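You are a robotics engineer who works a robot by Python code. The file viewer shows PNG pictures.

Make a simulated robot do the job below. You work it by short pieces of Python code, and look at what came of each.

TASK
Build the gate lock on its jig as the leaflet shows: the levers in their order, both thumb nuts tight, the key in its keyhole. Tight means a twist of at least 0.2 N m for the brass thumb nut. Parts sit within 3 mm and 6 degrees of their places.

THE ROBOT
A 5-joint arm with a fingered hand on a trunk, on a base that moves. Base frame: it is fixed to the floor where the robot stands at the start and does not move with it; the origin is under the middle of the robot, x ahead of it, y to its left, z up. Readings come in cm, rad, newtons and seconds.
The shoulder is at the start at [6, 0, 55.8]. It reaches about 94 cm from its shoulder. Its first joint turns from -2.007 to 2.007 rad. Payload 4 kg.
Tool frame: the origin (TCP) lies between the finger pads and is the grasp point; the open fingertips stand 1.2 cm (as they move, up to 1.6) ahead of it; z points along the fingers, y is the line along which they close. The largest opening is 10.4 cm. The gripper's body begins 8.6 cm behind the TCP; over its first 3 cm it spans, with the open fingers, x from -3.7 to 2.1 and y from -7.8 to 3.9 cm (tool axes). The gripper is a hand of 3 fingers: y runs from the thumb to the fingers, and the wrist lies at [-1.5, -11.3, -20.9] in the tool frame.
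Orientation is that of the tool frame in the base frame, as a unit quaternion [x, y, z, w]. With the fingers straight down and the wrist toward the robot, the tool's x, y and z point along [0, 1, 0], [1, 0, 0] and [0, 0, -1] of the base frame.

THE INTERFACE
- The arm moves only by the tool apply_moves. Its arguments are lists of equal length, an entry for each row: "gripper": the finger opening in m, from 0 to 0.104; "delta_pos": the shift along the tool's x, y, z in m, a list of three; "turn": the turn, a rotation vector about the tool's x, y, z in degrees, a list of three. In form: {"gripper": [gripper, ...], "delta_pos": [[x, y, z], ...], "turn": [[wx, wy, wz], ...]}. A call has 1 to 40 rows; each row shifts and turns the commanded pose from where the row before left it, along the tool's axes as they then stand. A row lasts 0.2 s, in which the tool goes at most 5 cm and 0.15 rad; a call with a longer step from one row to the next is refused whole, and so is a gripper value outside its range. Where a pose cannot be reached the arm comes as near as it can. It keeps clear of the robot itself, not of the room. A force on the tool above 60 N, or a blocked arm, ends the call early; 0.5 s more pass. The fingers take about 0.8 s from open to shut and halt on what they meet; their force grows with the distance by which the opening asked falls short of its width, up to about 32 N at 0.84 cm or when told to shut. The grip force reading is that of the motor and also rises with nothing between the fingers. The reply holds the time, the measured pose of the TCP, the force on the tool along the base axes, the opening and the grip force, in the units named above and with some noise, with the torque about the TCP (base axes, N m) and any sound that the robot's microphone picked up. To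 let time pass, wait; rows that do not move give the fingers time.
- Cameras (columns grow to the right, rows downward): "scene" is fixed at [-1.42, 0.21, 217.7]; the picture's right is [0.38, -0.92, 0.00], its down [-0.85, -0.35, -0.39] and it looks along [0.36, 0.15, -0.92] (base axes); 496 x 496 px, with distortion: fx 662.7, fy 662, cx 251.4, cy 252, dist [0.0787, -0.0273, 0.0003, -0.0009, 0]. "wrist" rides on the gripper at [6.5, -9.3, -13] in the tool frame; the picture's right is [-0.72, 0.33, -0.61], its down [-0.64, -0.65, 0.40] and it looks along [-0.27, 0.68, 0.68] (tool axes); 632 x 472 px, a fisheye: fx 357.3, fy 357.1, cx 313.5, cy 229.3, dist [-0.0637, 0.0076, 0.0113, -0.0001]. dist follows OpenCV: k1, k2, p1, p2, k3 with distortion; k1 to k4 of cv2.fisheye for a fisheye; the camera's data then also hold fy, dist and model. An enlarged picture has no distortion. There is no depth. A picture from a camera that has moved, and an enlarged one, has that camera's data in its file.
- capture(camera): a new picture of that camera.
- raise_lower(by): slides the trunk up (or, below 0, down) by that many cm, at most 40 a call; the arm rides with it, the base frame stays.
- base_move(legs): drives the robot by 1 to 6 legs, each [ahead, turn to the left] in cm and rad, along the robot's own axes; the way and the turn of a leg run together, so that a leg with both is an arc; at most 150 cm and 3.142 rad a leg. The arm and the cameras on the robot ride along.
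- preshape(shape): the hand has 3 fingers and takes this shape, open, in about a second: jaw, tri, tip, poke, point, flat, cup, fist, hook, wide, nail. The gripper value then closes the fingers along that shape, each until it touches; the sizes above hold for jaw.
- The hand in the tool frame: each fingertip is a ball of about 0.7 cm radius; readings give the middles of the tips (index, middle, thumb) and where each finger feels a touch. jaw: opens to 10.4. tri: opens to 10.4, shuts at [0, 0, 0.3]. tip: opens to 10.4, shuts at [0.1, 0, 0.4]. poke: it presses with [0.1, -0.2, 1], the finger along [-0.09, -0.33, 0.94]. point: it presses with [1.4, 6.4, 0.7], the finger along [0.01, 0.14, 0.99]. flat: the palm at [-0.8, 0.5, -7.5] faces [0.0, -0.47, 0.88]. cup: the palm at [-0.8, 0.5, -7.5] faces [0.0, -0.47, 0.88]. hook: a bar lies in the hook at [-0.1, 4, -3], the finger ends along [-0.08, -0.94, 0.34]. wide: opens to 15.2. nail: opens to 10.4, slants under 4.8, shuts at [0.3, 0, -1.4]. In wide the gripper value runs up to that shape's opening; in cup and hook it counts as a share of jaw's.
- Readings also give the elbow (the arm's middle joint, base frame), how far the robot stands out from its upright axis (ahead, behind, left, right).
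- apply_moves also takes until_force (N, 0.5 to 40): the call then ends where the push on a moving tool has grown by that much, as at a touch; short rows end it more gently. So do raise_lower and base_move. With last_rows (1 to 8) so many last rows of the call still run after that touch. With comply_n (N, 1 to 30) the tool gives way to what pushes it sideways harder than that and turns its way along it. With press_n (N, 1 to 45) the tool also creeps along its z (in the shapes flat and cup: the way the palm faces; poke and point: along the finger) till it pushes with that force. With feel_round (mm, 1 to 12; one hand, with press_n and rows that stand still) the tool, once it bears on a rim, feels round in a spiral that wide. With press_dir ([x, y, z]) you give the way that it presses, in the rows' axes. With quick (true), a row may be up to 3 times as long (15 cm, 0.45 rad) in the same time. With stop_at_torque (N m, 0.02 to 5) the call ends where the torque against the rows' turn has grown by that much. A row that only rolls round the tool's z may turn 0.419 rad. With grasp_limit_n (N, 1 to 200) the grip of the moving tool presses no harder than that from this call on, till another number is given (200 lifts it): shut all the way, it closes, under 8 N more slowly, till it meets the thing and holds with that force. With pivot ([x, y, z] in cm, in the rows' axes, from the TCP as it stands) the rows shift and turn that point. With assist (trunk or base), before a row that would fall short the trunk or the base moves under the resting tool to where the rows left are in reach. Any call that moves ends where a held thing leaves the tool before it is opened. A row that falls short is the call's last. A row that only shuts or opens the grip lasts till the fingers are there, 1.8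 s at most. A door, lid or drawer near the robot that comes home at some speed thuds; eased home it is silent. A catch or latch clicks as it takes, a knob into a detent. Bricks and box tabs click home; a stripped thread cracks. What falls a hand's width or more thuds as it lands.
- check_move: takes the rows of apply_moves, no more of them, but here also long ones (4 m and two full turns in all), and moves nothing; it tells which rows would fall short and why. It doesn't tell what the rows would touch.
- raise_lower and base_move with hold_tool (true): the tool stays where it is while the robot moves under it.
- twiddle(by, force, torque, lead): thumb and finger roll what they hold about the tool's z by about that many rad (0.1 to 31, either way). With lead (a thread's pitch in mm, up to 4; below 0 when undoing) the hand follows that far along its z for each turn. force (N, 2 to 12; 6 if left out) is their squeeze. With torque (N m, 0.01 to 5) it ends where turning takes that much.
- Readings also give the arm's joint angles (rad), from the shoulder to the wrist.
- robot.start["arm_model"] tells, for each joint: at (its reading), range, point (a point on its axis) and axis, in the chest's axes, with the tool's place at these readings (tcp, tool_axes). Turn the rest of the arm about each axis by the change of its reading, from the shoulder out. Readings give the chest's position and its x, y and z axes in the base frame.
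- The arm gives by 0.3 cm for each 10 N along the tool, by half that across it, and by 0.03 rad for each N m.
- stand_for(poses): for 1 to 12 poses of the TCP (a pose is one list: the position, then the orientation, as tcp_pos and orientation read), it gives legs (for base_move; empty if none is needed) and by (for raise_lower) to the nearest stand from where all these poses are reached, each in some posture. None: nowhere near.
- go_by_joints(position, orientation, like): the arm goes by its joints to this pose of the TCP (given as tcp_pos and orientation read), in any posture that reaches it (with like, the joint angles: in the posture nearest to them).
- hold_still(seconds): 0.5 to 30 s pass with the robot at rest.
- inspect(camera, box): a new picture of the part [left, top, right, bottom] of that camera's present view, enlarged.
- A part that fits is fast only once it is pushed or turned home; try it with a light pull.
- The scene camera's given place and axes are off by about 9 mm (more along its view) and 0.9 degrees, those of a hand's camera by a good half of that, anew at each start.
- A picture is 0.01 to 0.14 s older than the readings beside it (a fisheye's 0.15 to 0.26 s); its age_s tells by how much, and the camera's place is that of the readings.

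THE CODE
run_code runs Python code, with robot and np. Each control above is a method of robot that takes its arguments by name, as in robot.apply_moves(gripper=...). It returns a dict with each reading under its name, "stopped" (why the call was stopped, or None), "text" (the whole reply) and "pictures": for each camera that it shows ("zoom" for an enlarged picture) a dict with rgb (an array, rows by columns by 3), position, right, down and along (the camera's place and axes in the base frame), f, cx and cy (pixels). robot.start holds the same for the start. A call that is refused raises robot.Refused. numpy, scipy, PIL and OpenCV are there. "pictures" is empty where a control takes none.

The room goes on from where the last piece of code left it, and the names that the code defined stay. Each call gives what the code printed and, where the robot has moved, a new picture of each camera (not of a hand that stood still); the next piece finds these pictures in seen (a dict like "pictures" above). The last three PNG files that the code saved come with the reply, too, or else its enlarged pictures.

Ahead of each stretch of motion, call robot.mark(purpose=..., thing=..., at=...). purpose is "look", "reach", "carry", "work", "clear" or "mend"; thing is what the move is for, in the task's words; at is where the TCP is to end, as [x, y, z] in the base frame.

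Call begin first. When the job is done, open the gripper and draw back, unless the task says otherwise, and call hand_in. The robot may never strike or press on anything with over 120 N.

Request:
begin()

```text
The code runs in /workdir/runs/start0.
time: 0.0
tcp_pos: [13.32, 28.28, 121.1]
orientation: [0.16, 0.863, 0.479, 0.031]
contact_force: [0.5, -0.5, 0.9]
torque: [0.01, -0.01, 0.01]
grip_width: 10.35
grasp_force: 0.0
shape: jaw
fingertips: [[0.59, 5.76, 0.33], [-1.1, 5.93, 0.41], [0.0, -5.93, 0.19]]
joint angles: [-1.251, -0.311, 0.0, 0.761, 0.0, 1.047, 0.099]
elbow: [3.74, -6.43, 89.56]
trunk travel left (down, up): [-7.1, 91.9]
robot x, y, heading: [-0.29, 0.04, 0.0]
stands out: [28.6, 28.6, 32.6, 32.6]
chest position: [-0.01, -0.03, 55.87]
chest axes: [[1.0, 0.0, 0.0], [0.0, 1.0, -0.0001], [0.0, 0.0001, 1.0]]
at 0 s; pictures: scene, wrist
```

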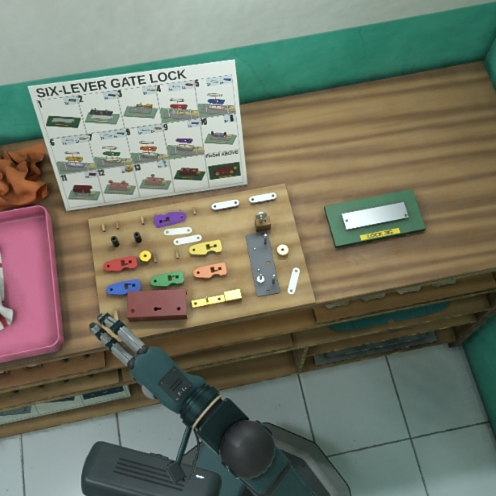

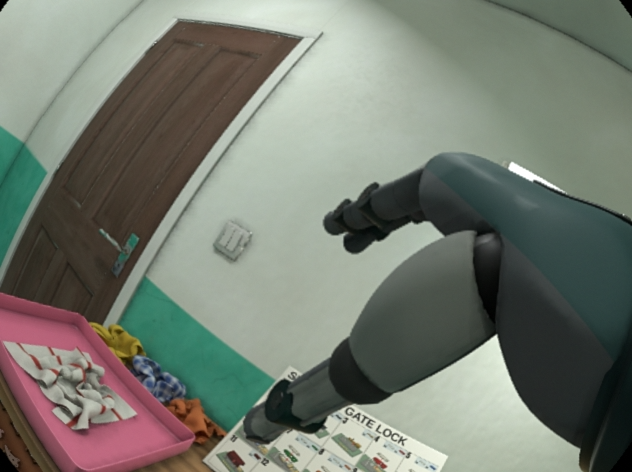

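```python
import json
from PIL import Image
print({k:(v if k!='pictures' else None) for k,v in robot.start.items()})
def zoom(cam, box, name):
    r=robot.inspect(camera=cam, box=box)
    p=r['pictures']['zoom']
    Image.fromarray(p['rgb']).save(name)
    return p
z1=zoom('scene',[25,50,255,220],'leaf.png')
print(z1['rgb'].shape, {k:v for k,v in z1.items() if k!='rgb'})
z2=zoom('scene',[80,170,320,340],'parts.png')
z3=zoom('scene',[310,170,440,270],'jig.png')
```

```text
{'stopped': None, 'text': 'time: 0.0\ntcp_pos: [13.32, 28.28, 121.1]\norientation: [0.16, 0.863, 0.479, 0.031]\ncontact_force: [0.5, -0.5, 0.9]\ntorque: [0.01, -0.01, 0.01]\ngrip_width: 10.35\ngrasp_force: 0.0\nshape: jaw\nfingertips: [[0.59, 5.76, 0.33], [-1.1, 5.93, 0.41], [0.0, -5.93, 0.19]]\njoint angles: [-1.251, -0.311, 0.0, 0.761, 0.0, 1.047, 0.099]\nelbow: [3.74, -6.43, 89.56]\ntrunk travel left (down, up): [-7.1, 91.9]\nrobot x, y, heading: [-0.29, 0.04, 0.0]\nstands out: [28.6, 28.6, 32.6, 32.6]\nchest position: [-0.01, -0.03, 55.87]\nchest axes: [[1.0, 0.0, 0.0], [0.0, 1.0, -0.0001], [0.0, 0.0001, 1.0]]', 'time': 0.0, 'tcp_pos': [13.32, 28.28, 121.1], 'orientation': [0.16, 0.863, 0.479, 0.031], 'contact_force': [0.5, -0.5, 0.9], 'torque': [0.01, -0.01, 0.01], 'grip_width': 10.35, 'grasp_force': 0.0, 'shape': 'jaw', 'fingertips': [[0.59, 5.76, 0.33], [-1.1, 5.93, 0.41], [0.0, -5.93, 0.19]], 'joint angles': [-1.251, -0.311, 0.0, 0.761, 0.0, 1.047, 0.099], 'elbow': [3.74, -6.43, 89.56], 'trunk travel left (down, up)': [-7.1, 91.9], 'robot x, y, heading': [-0.29, 0.04, 0.0], 'stands out': [28.6, 28.6, 32.6, 32.6], 'chest position': [-0.01, -0.03, 55.87], 'chest axes': [[1.0, 0.0, 0.0], [0.0, 1.0, -0.0001], [0.0, 0.0001, 1.0]], 'pictures': None, 'arm_model': {'at': [-1.25053, -0.30997, 0.0, 0.76166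, 0.0, 1.04772, 0.09983], 'range': [[-1.95477, 1.95477], [-0.31416, 2.70526], [0.0, 0.0], [0.03491, 2.56563], [0.0, 0.0], [-2.00713, 2.00713], [-3.00197, 3.00197]], 'point': [[6.0, 0.0, -9.99], [6.0, 0.0, 0.01], [5.02, -2.95, 9.7], [3.86, -6.46, 33.47], [4.36, -4.95, 45.31], [7.68, 5.04, 67.0], [9.88, 11.67, 67.5]], 'axis': [[0.0, 0.0001, -1.0], [-0.9492, 0.3148, 0.0], [0.0, 0.0, 0.0], [-0.9492, 0.3148, 0.0], [0.0, 0.0, 0.0], [-0.9492, 0.3148, 0.0], [0.314, 0.9467, 0.0714]], 'slides': [False, False, False, False, False, False, False], 'tcp': [13.38, 28.14, 65.33], 'tool_axes': [[-0.9467, 0.3064, 0.0994], [0.2466, 0.4908, 0.8356], [0.2073, 0.8156, -0.5402]]}}
(496, 496, 3) {'position': array([-1.420e+00,  2.100e-01,  2.177e+02]), 'right': array([ 0.3817, -0.9243,  0.    ]), 'down': array([-0.8501, -0.351 , -0.3925]), 'along': array([ 0.3628,  0.1498, -0.9198]), 'f': 1442.5, 'cx': 488.0, 'cy': 501.1, 'age_s': 0.039}
at 0 s; pictures: leaf.png, parts.png, jig.png
```

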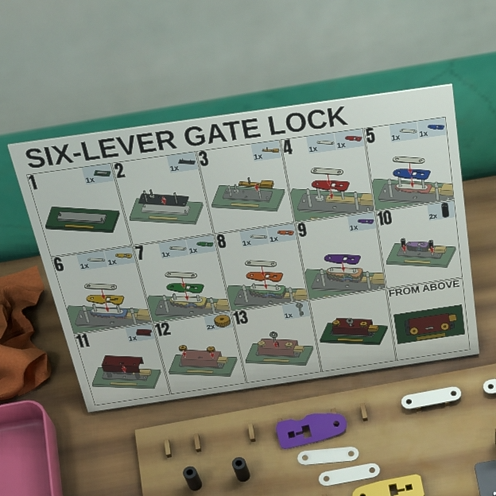

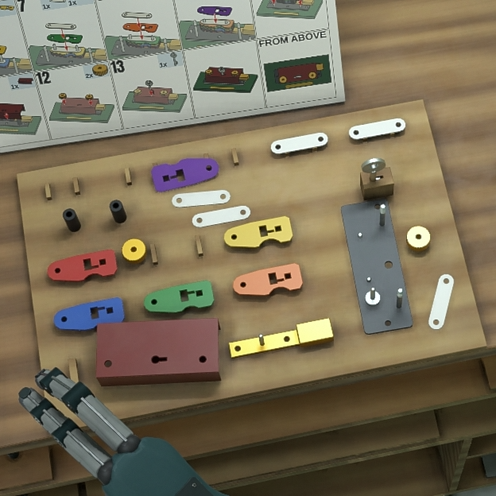

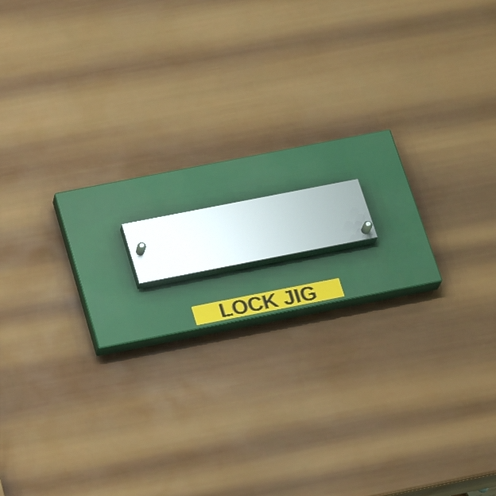

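```python
def zs(box,name,scale=2,cam='scene'):
    r=robot.inspect(camera=cam, box=box)
    p=r['pictures']['zoom']
    im=Image.fromarray(p['rgb']); im=im.resize((im.width*scale,im.height*scale),Image.LANCZOS); im.save(name)
    return p
a=zs([35,75,120,160],'l1.png')
b=zs([105,68,190,153],'l2.png')
c=zs([160,62,245,147],'l3.png')
```

```text
at 0 s; pictures: l1.png, l2.png, l3.png
```

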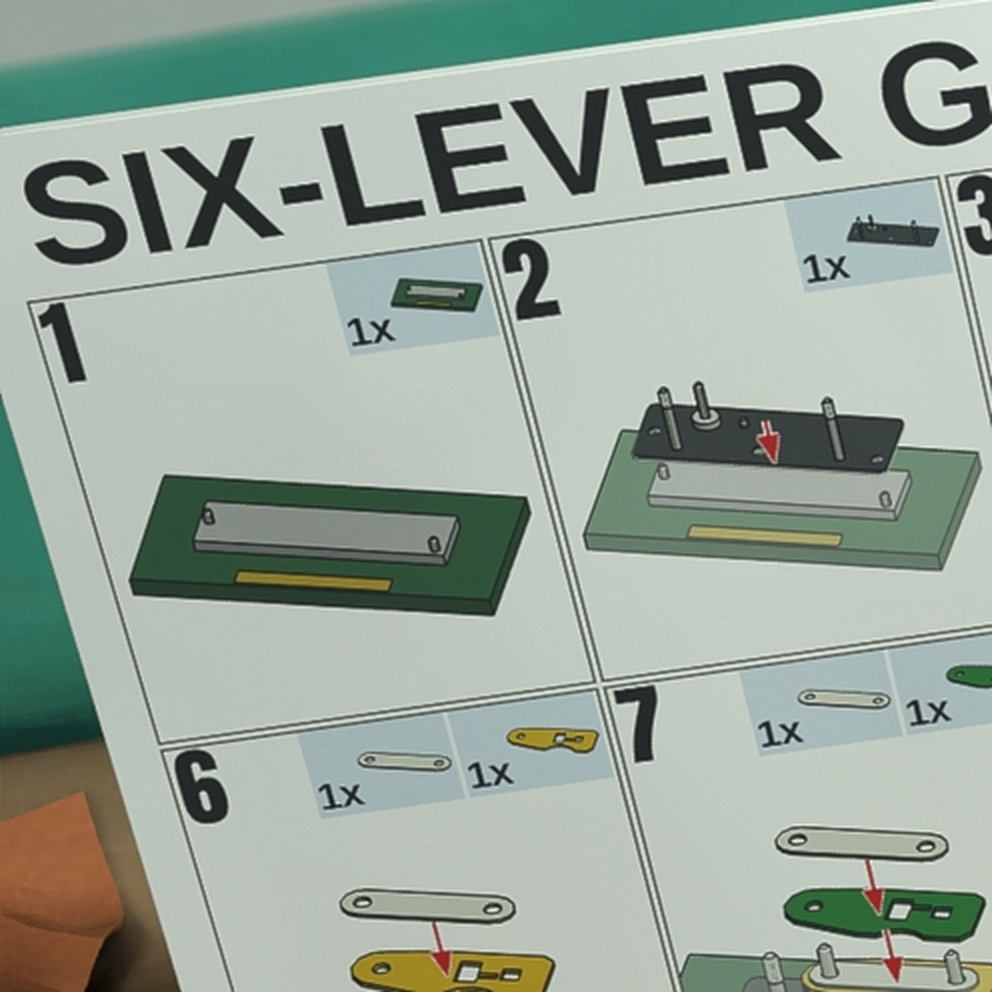

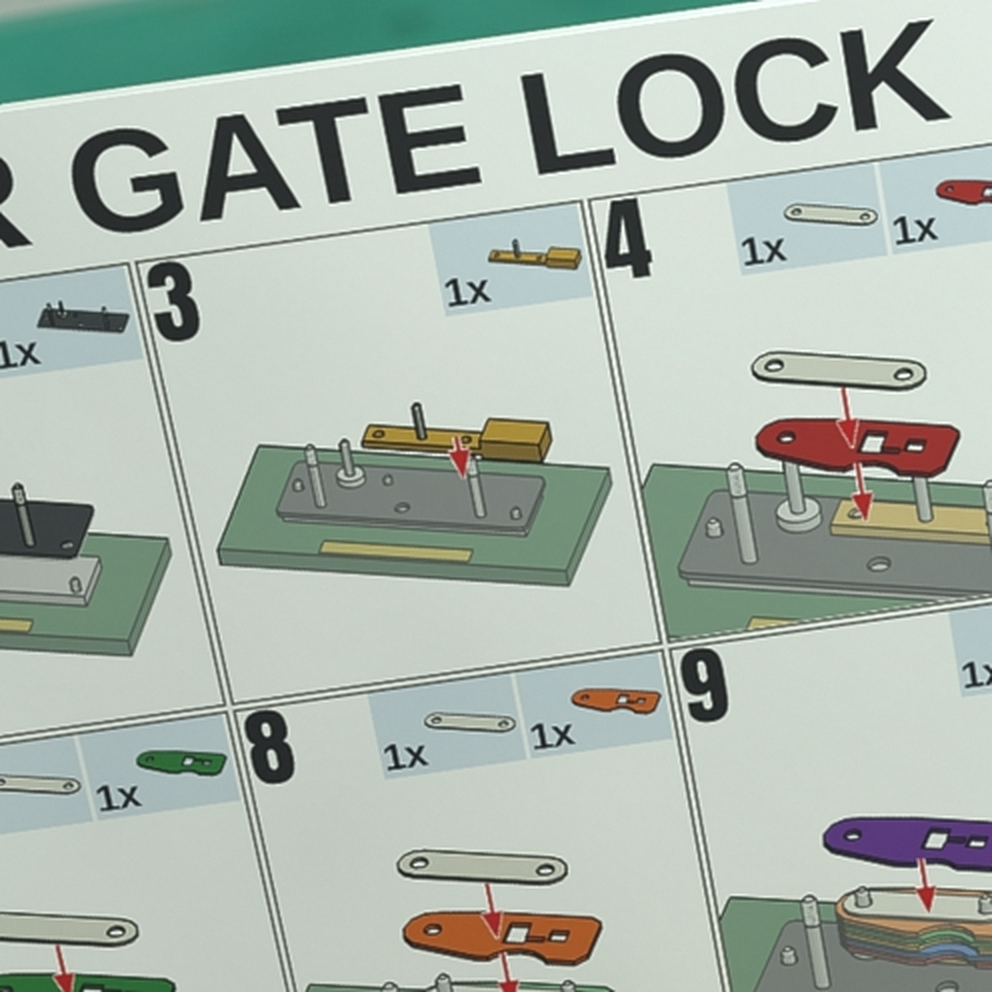

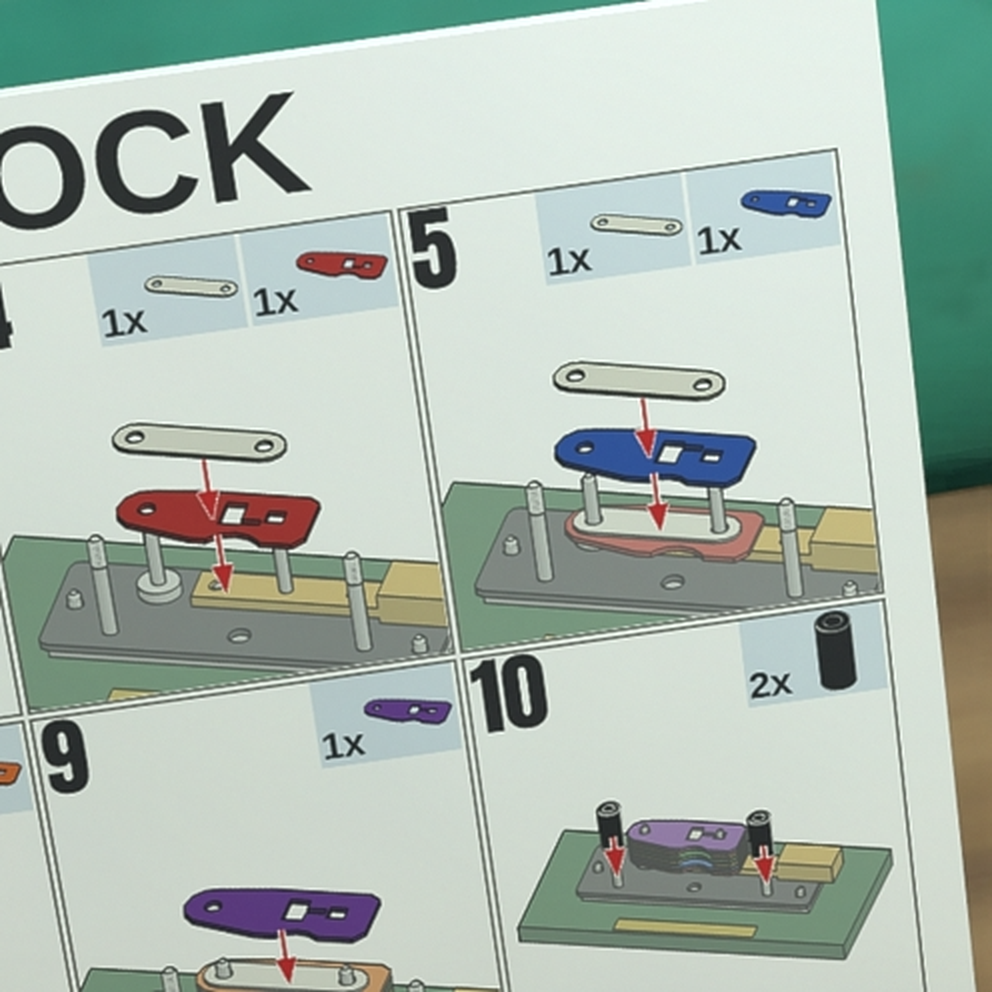

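```python
a=zs([45,128,130,213],'l4.png')
b=zs([110,120,195,205],'l5.png')
c=zs([165,110,250,195],'l6.png')
```

```text
at 0 s; pictures: l4.png, l5.png, l6.png
```

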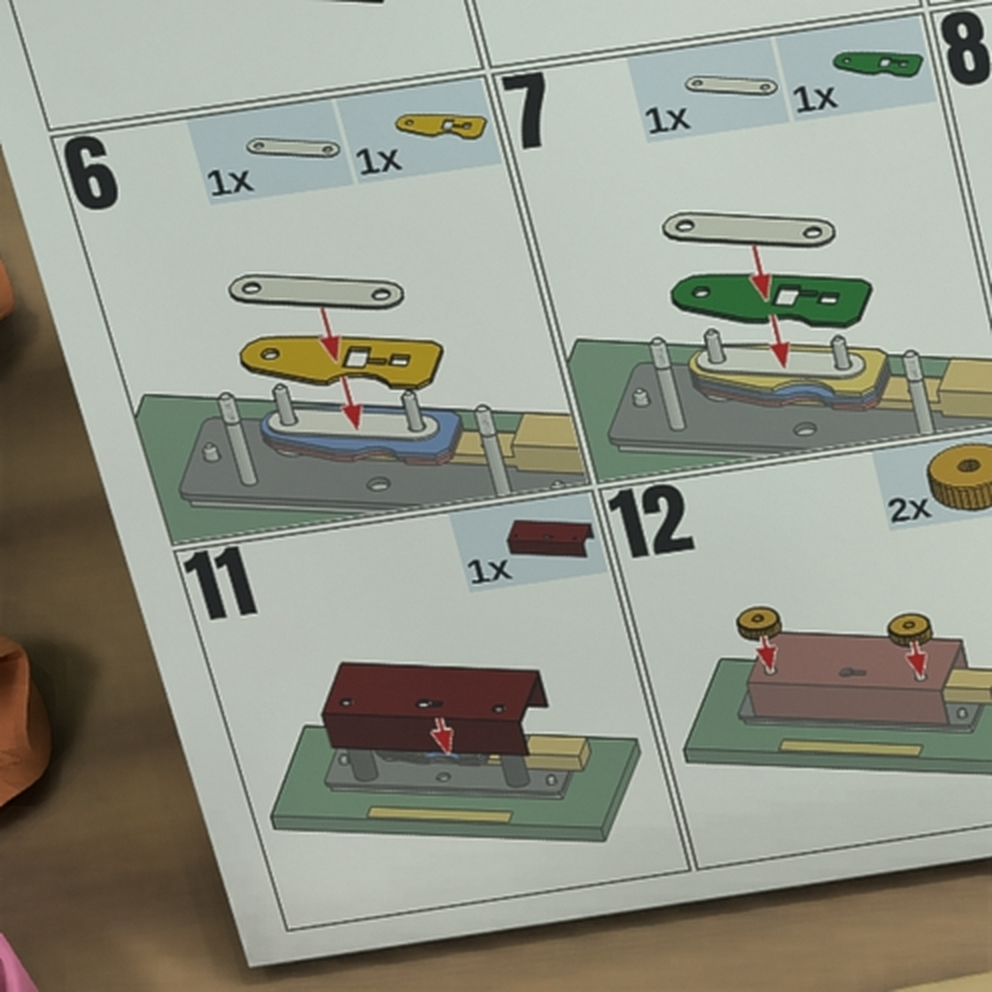

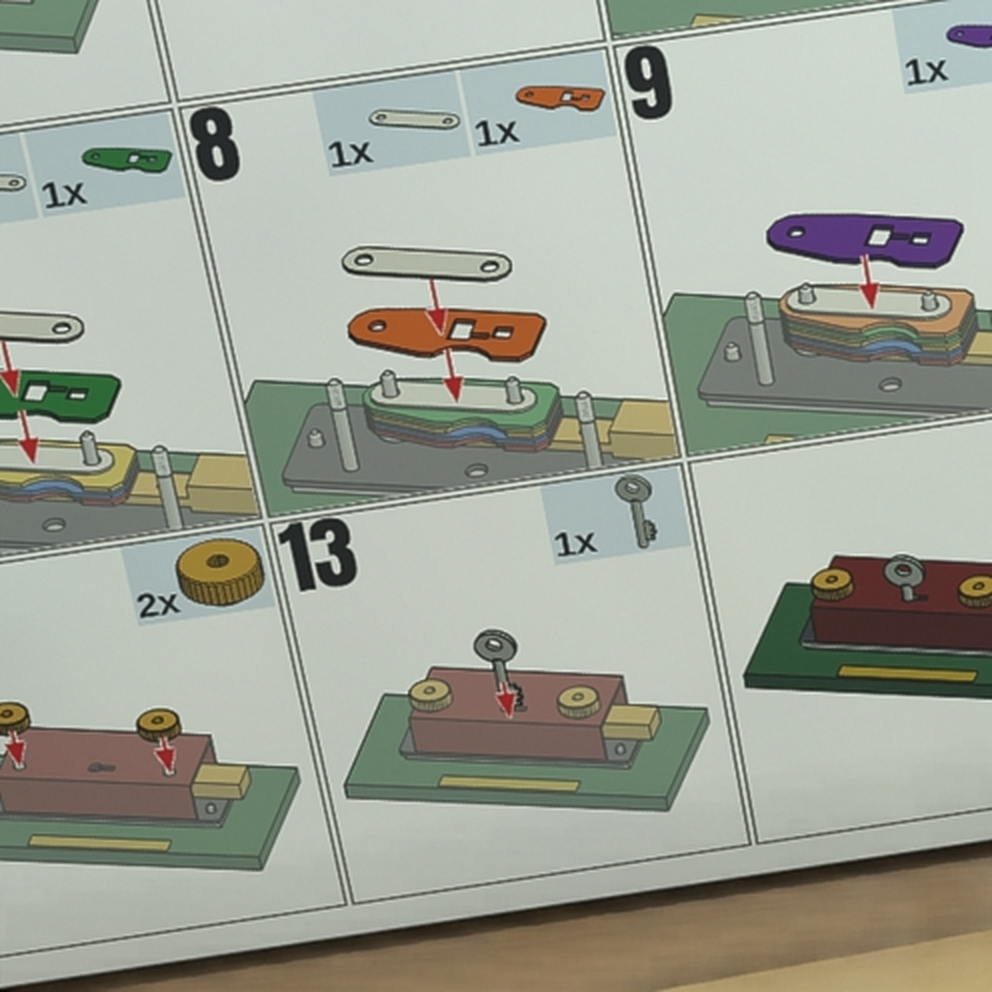

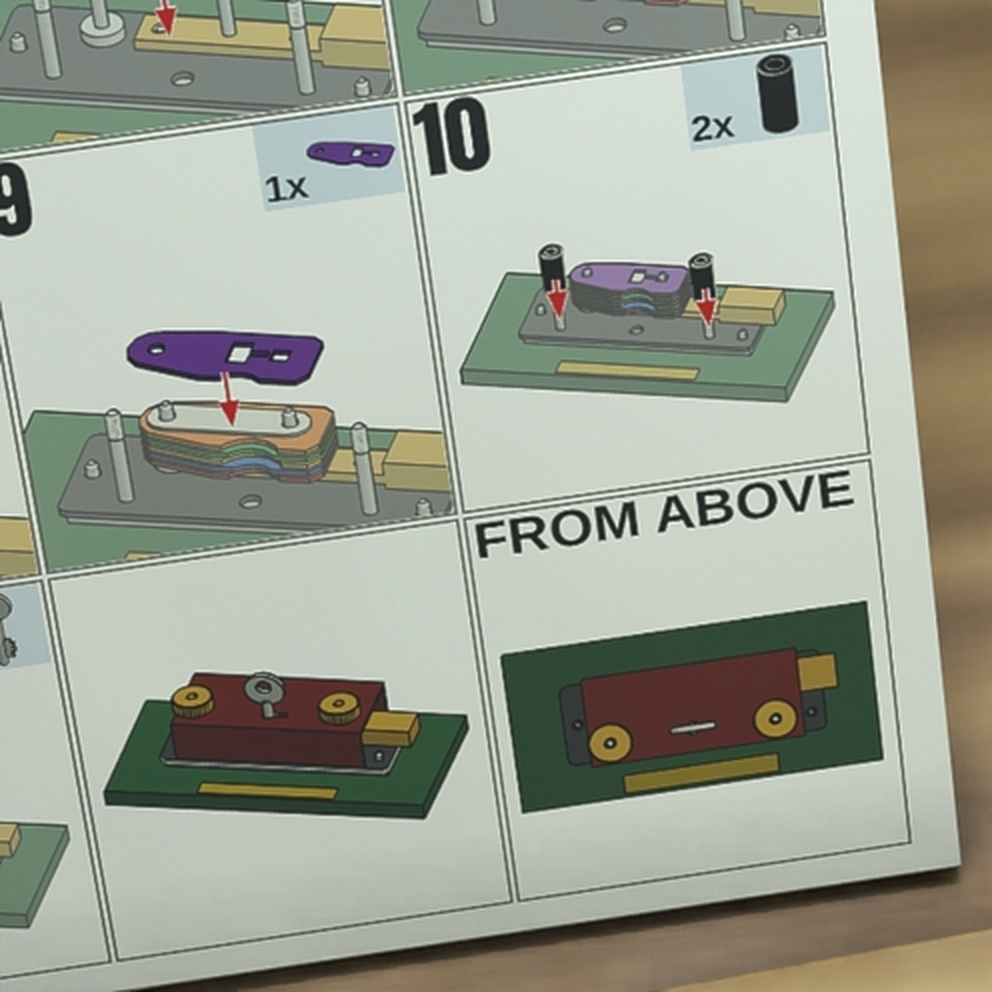

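```python
pa=zs([85,195,170,280],'p1.png')
pb=zs([150,190,235,275],'p2.png')
pc=zs([220,175,305,260],'p3.png')
```

```text
at 0 s; pictures: p1.png, p2.png, p3.png
```

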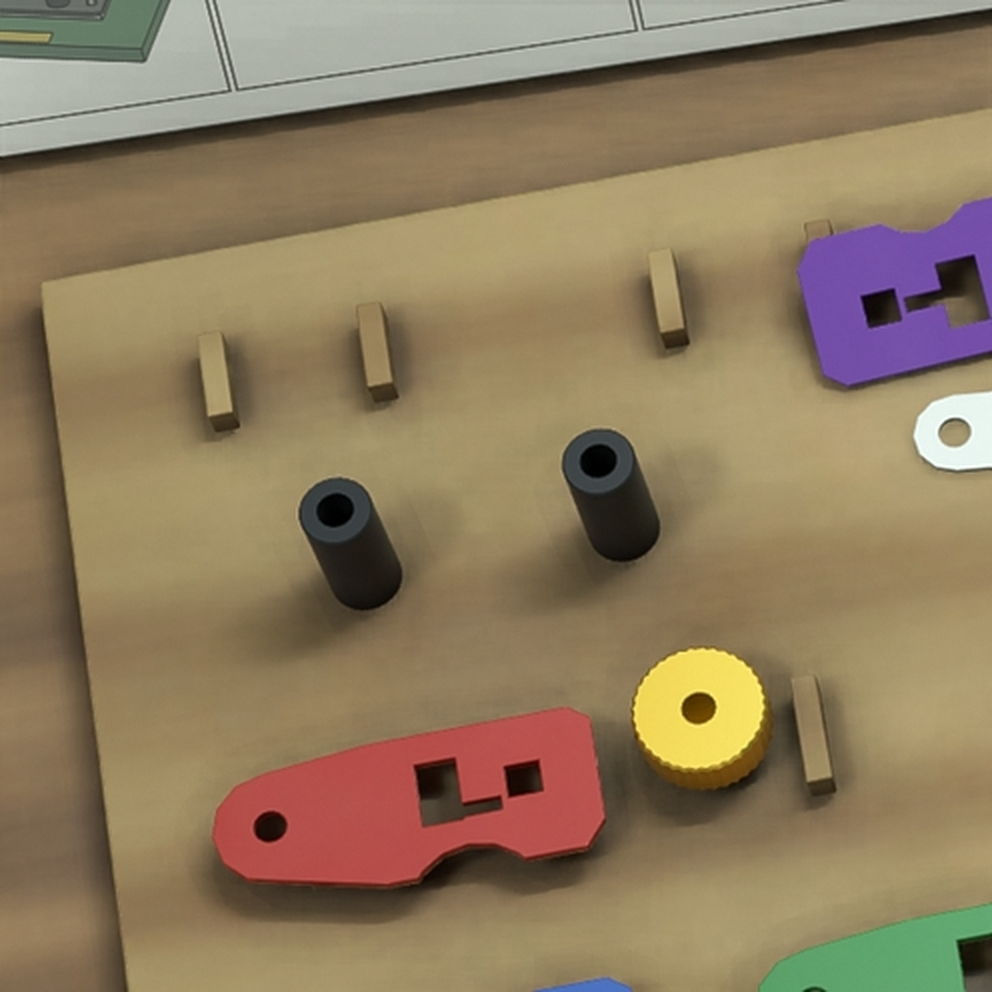

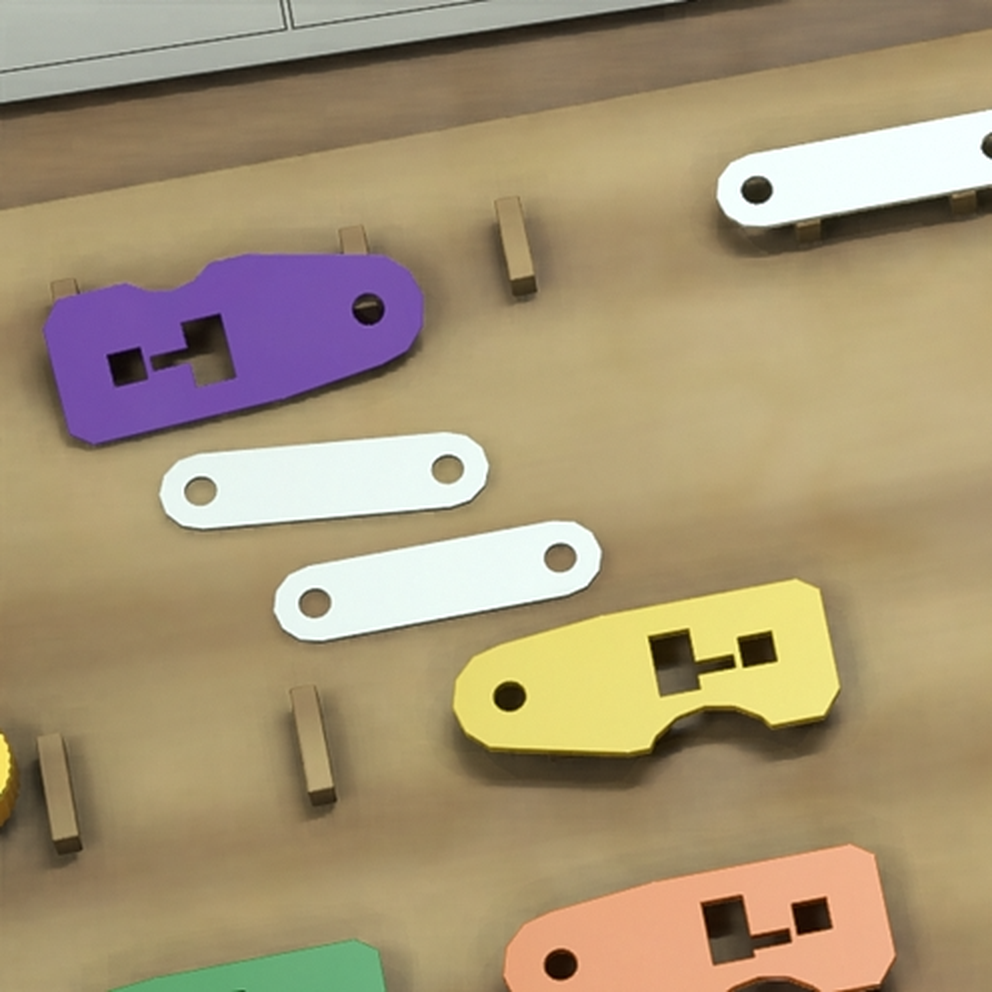

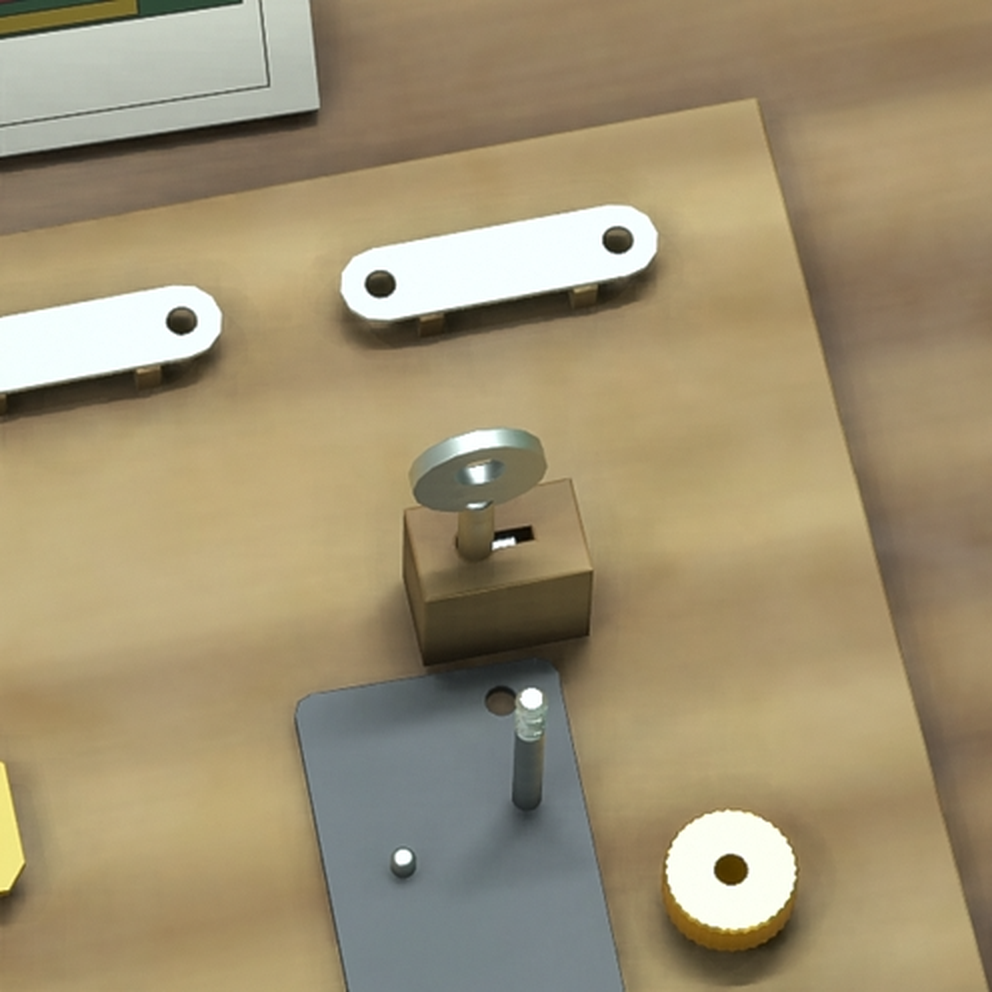

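```python
pd=zs([95,255,180,340],'p4.png')
pe=zs([160,245,245,330],'p5.png')
pf=zs([230,225,315,310],'p6.png')
```

```text
at 0 s; pictures: p4.png, p5.png, p6.png
```

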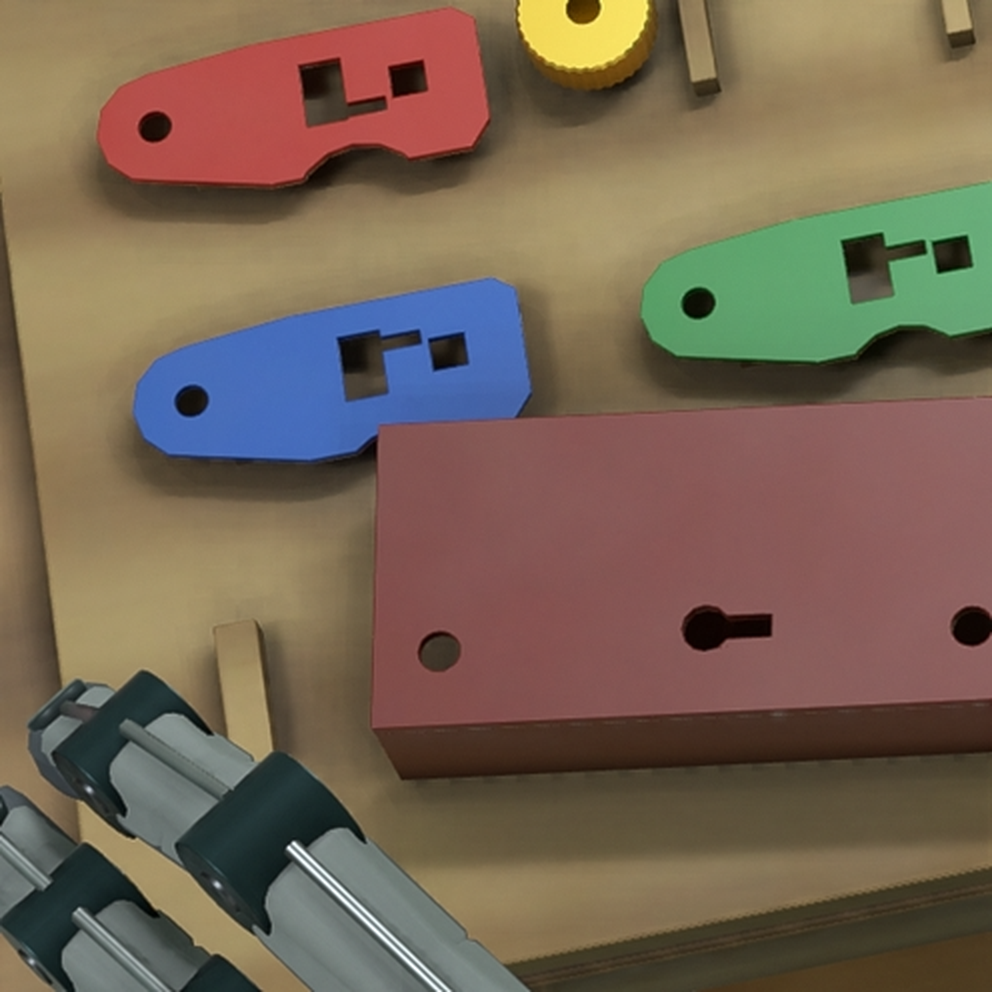

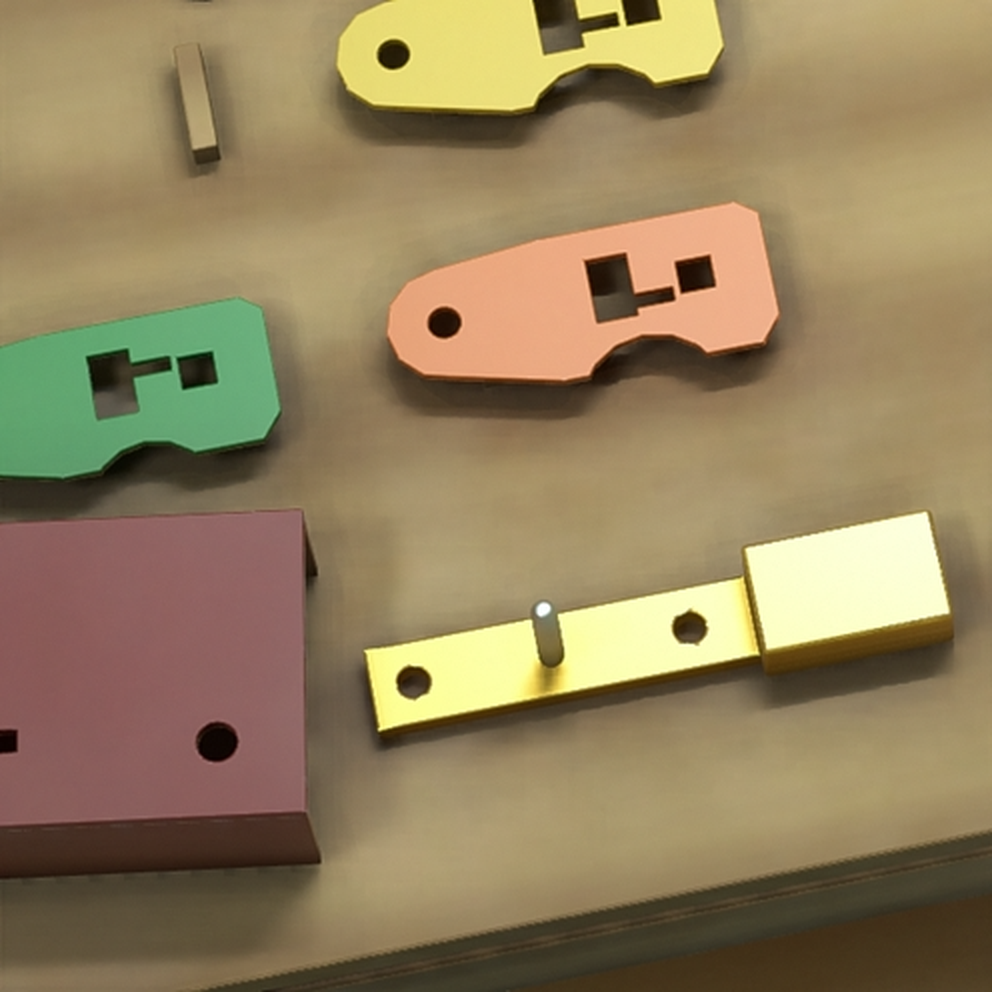

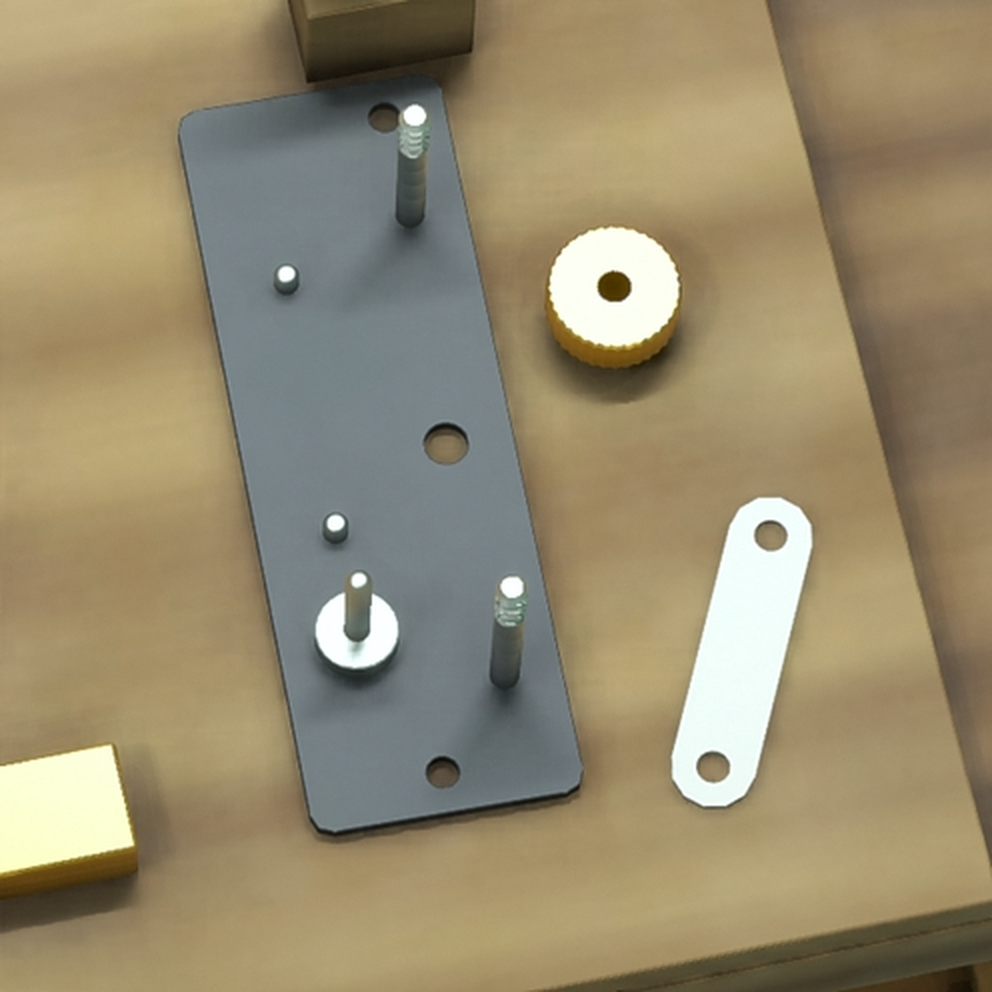

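```python
import cv2
from scipy.spatial.transform import Rotation as Rot
for k,p in robot.start['pictures'].items():
    print(k,{a:b for a,b in p.items() if a!='rgb'})
w1=zs([190,350,460,472],'w1.png',cam='wrist')
print(w1['rgb'].shape,{a:b for a,b in w1.items() if a!='rgb'})
s1=zs([70,295,155,380],'s1.png')
s2=zs([160,330,496,496],'s2.png')
```

```text
scene {'position': array([-1.420e+00,  2.100e-01,  2.177e+02]), 'right': array([ 0.3817, -0.9243,  0.    ]), 'down': array([-0.8501, -0.351 , -0.3925]), 'along': array([ 0.3628,  0.1498, -0.9198]), 'f': 662.7, 'cx': 251.4, 'cy': 252.0, 'fy': 662.0, 'dist': array([ 0.0787, -0.0273,  0.0003, -0.0009,  0.    ]), 'model': 'radial', 'age_s': 0.039}
wrist {'position': array([  2.22,  14.81, 121.  ]), 'right': array([ 0.6344, -0.561 ,  0.5318]), 'down': array([ 0.529 , -0.1866, -0.8278]), 'along': array([0.5636, 0.8065, 0.1784]), 'f': 357.3, 'cx': 313.5, 'cy': 229.3, 'fy': 357.1, 'dist': array([-0.0637,  0.0076,  0.0113, -0.0001]), 'model': 'fisheye', 'age_s': 0.202}
(632, 632, 3) {'position': array([  2.22,  14.81, 121.  ]), 'right': array([ 0.6344, -0.561 ,  0.5318]), 'down': array([ 0.529 , -0.1866, -0.8278]), 'along': array([0.5636, 0.8065, 0.1784]), 'f': 622.9, 'cx': 284.5, 'cy': -82.3, 'age_s': 0.202}
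at 0 s; pictures: w1.png, s1.png, s2.png
```

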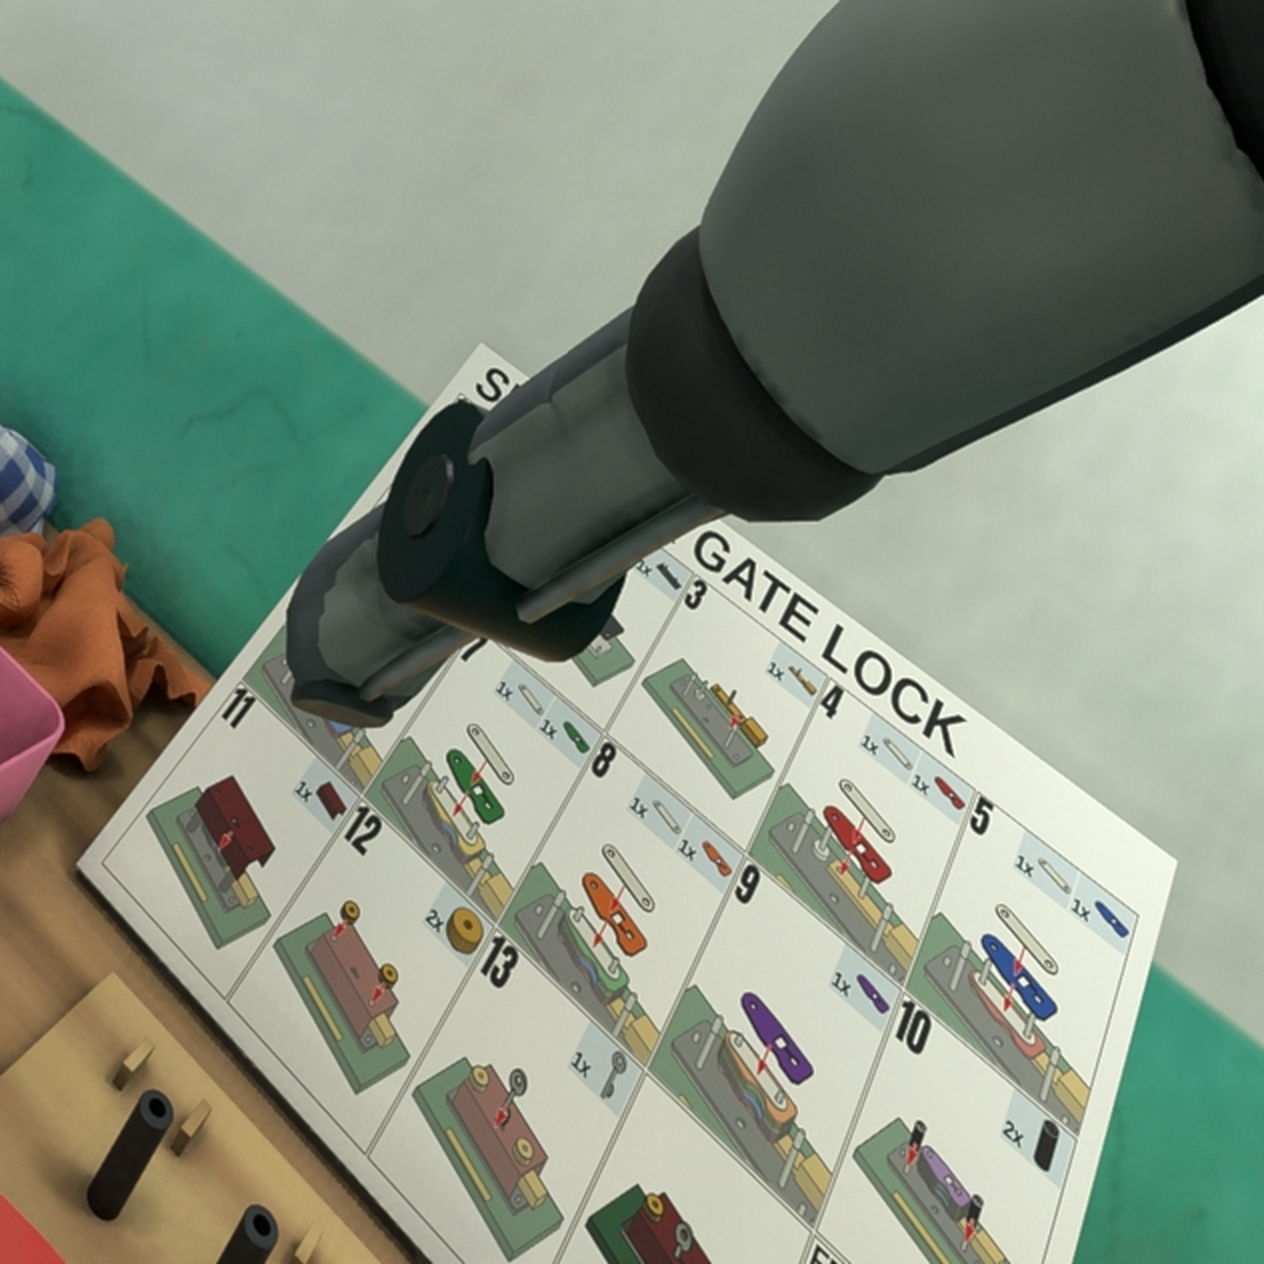

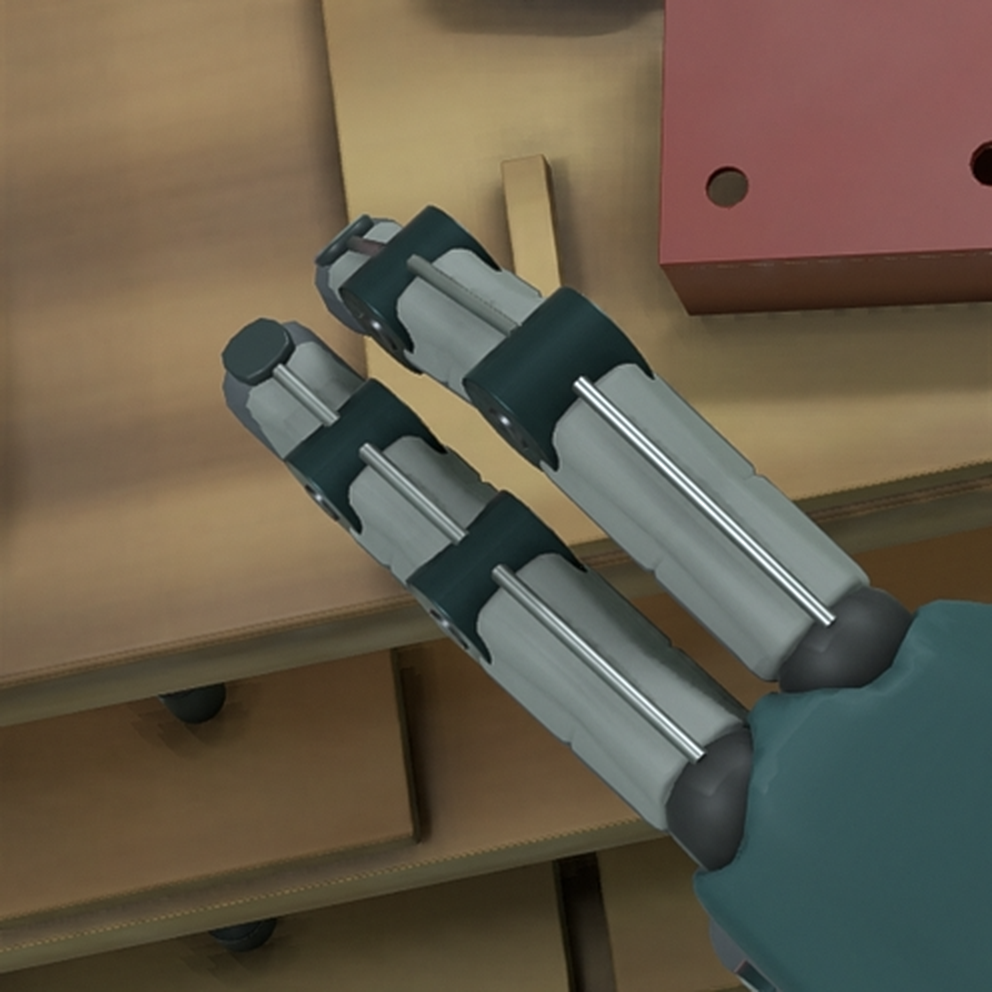

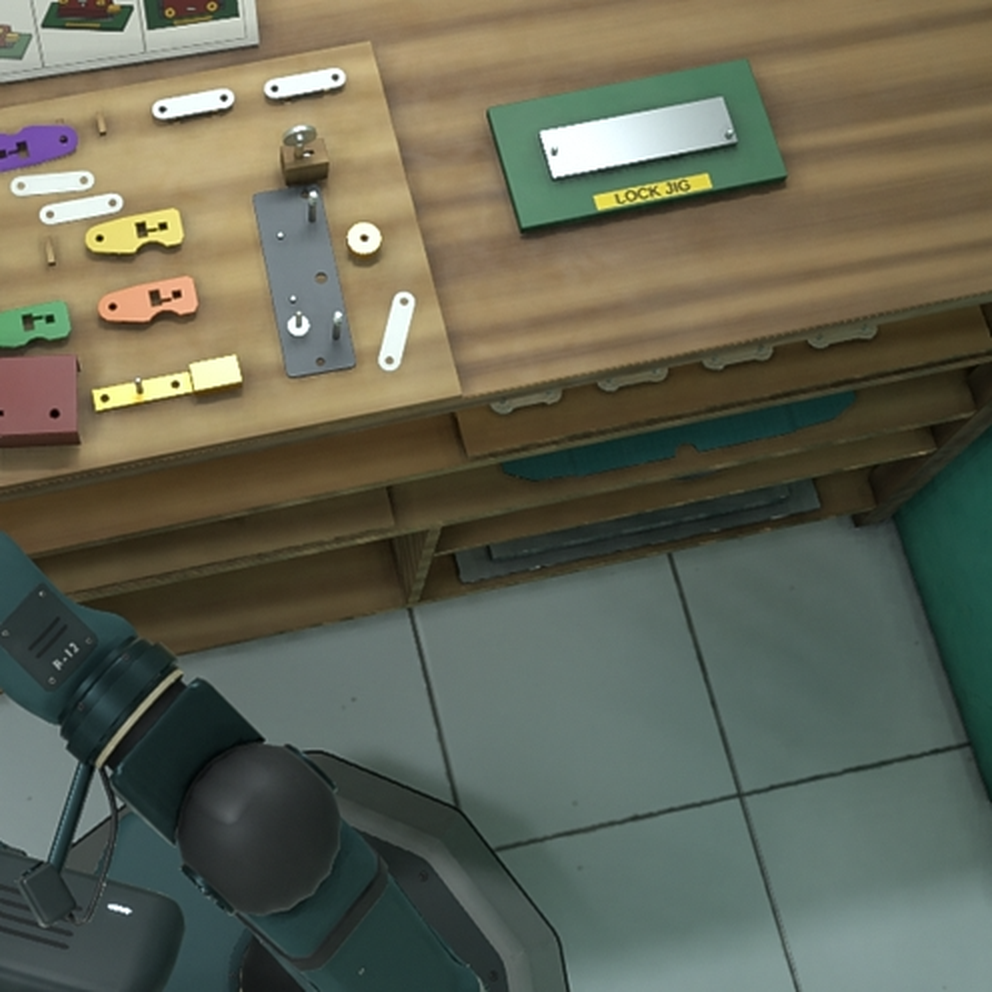

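```python
def ray(p,u,v,scale=2):
    # zoom picture (pinhole), u,v in the upscaled picture
    u=(u+0.5)/scale-0.5; v=(v+0.5)/scale-0.5
    d=p['along']+p['right']*(u-p['cx'])/p['f']+p['down']*(v-p['cy'])/p['f']
    return np.array(p['position'],float), d/np.linalg.norm(d)
def tri(*rays):
    A=np.zeros((3,3));b=np.zeros(3)
    for o,d in rays:
        M=np.eye(3)-np.outer(d,d);A+=M;b+=M@o
    x=np.linalg.solve(A,b)
    return x,[float(np.linalg.norm(np.cross(x-o,d))) for o,d in rays]
def onz(r,z):
    o,d=r; return o+d*(z-o[2])/d[2]
np.set_printoptions(precision=2,suppress=True,linewidth=160)
print('board corner',tri(ray(pa,42,283),ray(w1,113,972)))
print('sleeve1 top',tri(ray(pa,335,510),ray(w1,155,1108)))
print('sleeve2 top',tri(ray(pa,598,461),ray(w1,259,1223)))
print('leaf BL',tri(ray(a,249,966),ray(w1,77,866)))
print('leaf TL',tri(ray(z1,8,144,1),ray(w1,481,343)))
print('leaf TR',tri(ray(z1,452,84,1),ray(w1,1177,861)))
```

```text
board corner (array([46.62, 60.82, 78.88]), [0.04926448544689756, 0.04926448544689999])
sleeve1 top (array([43.38, 51.93, 82.05]), [0.08062770867149968, 0.0806277086714999])
sleeve2 top (array([46.19, 47.61, 82.23]), [0.12063811893110664, 0.12063811893110882])
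leaf BL (array([46.72, 66.71, 78.49]), [0.034443746047316134, 0.03444374604731935])
leaf TL (array([ 59.18,  74.38, 105.78]), [0.16047175182034384, 0.16047175182034407])
leaf TR (array([ 81.39,  37.95, 106.29]), [0.17308707323520292, 0.1730870732351944])
at 0 s; pictures: none, as the robot has not moved
```

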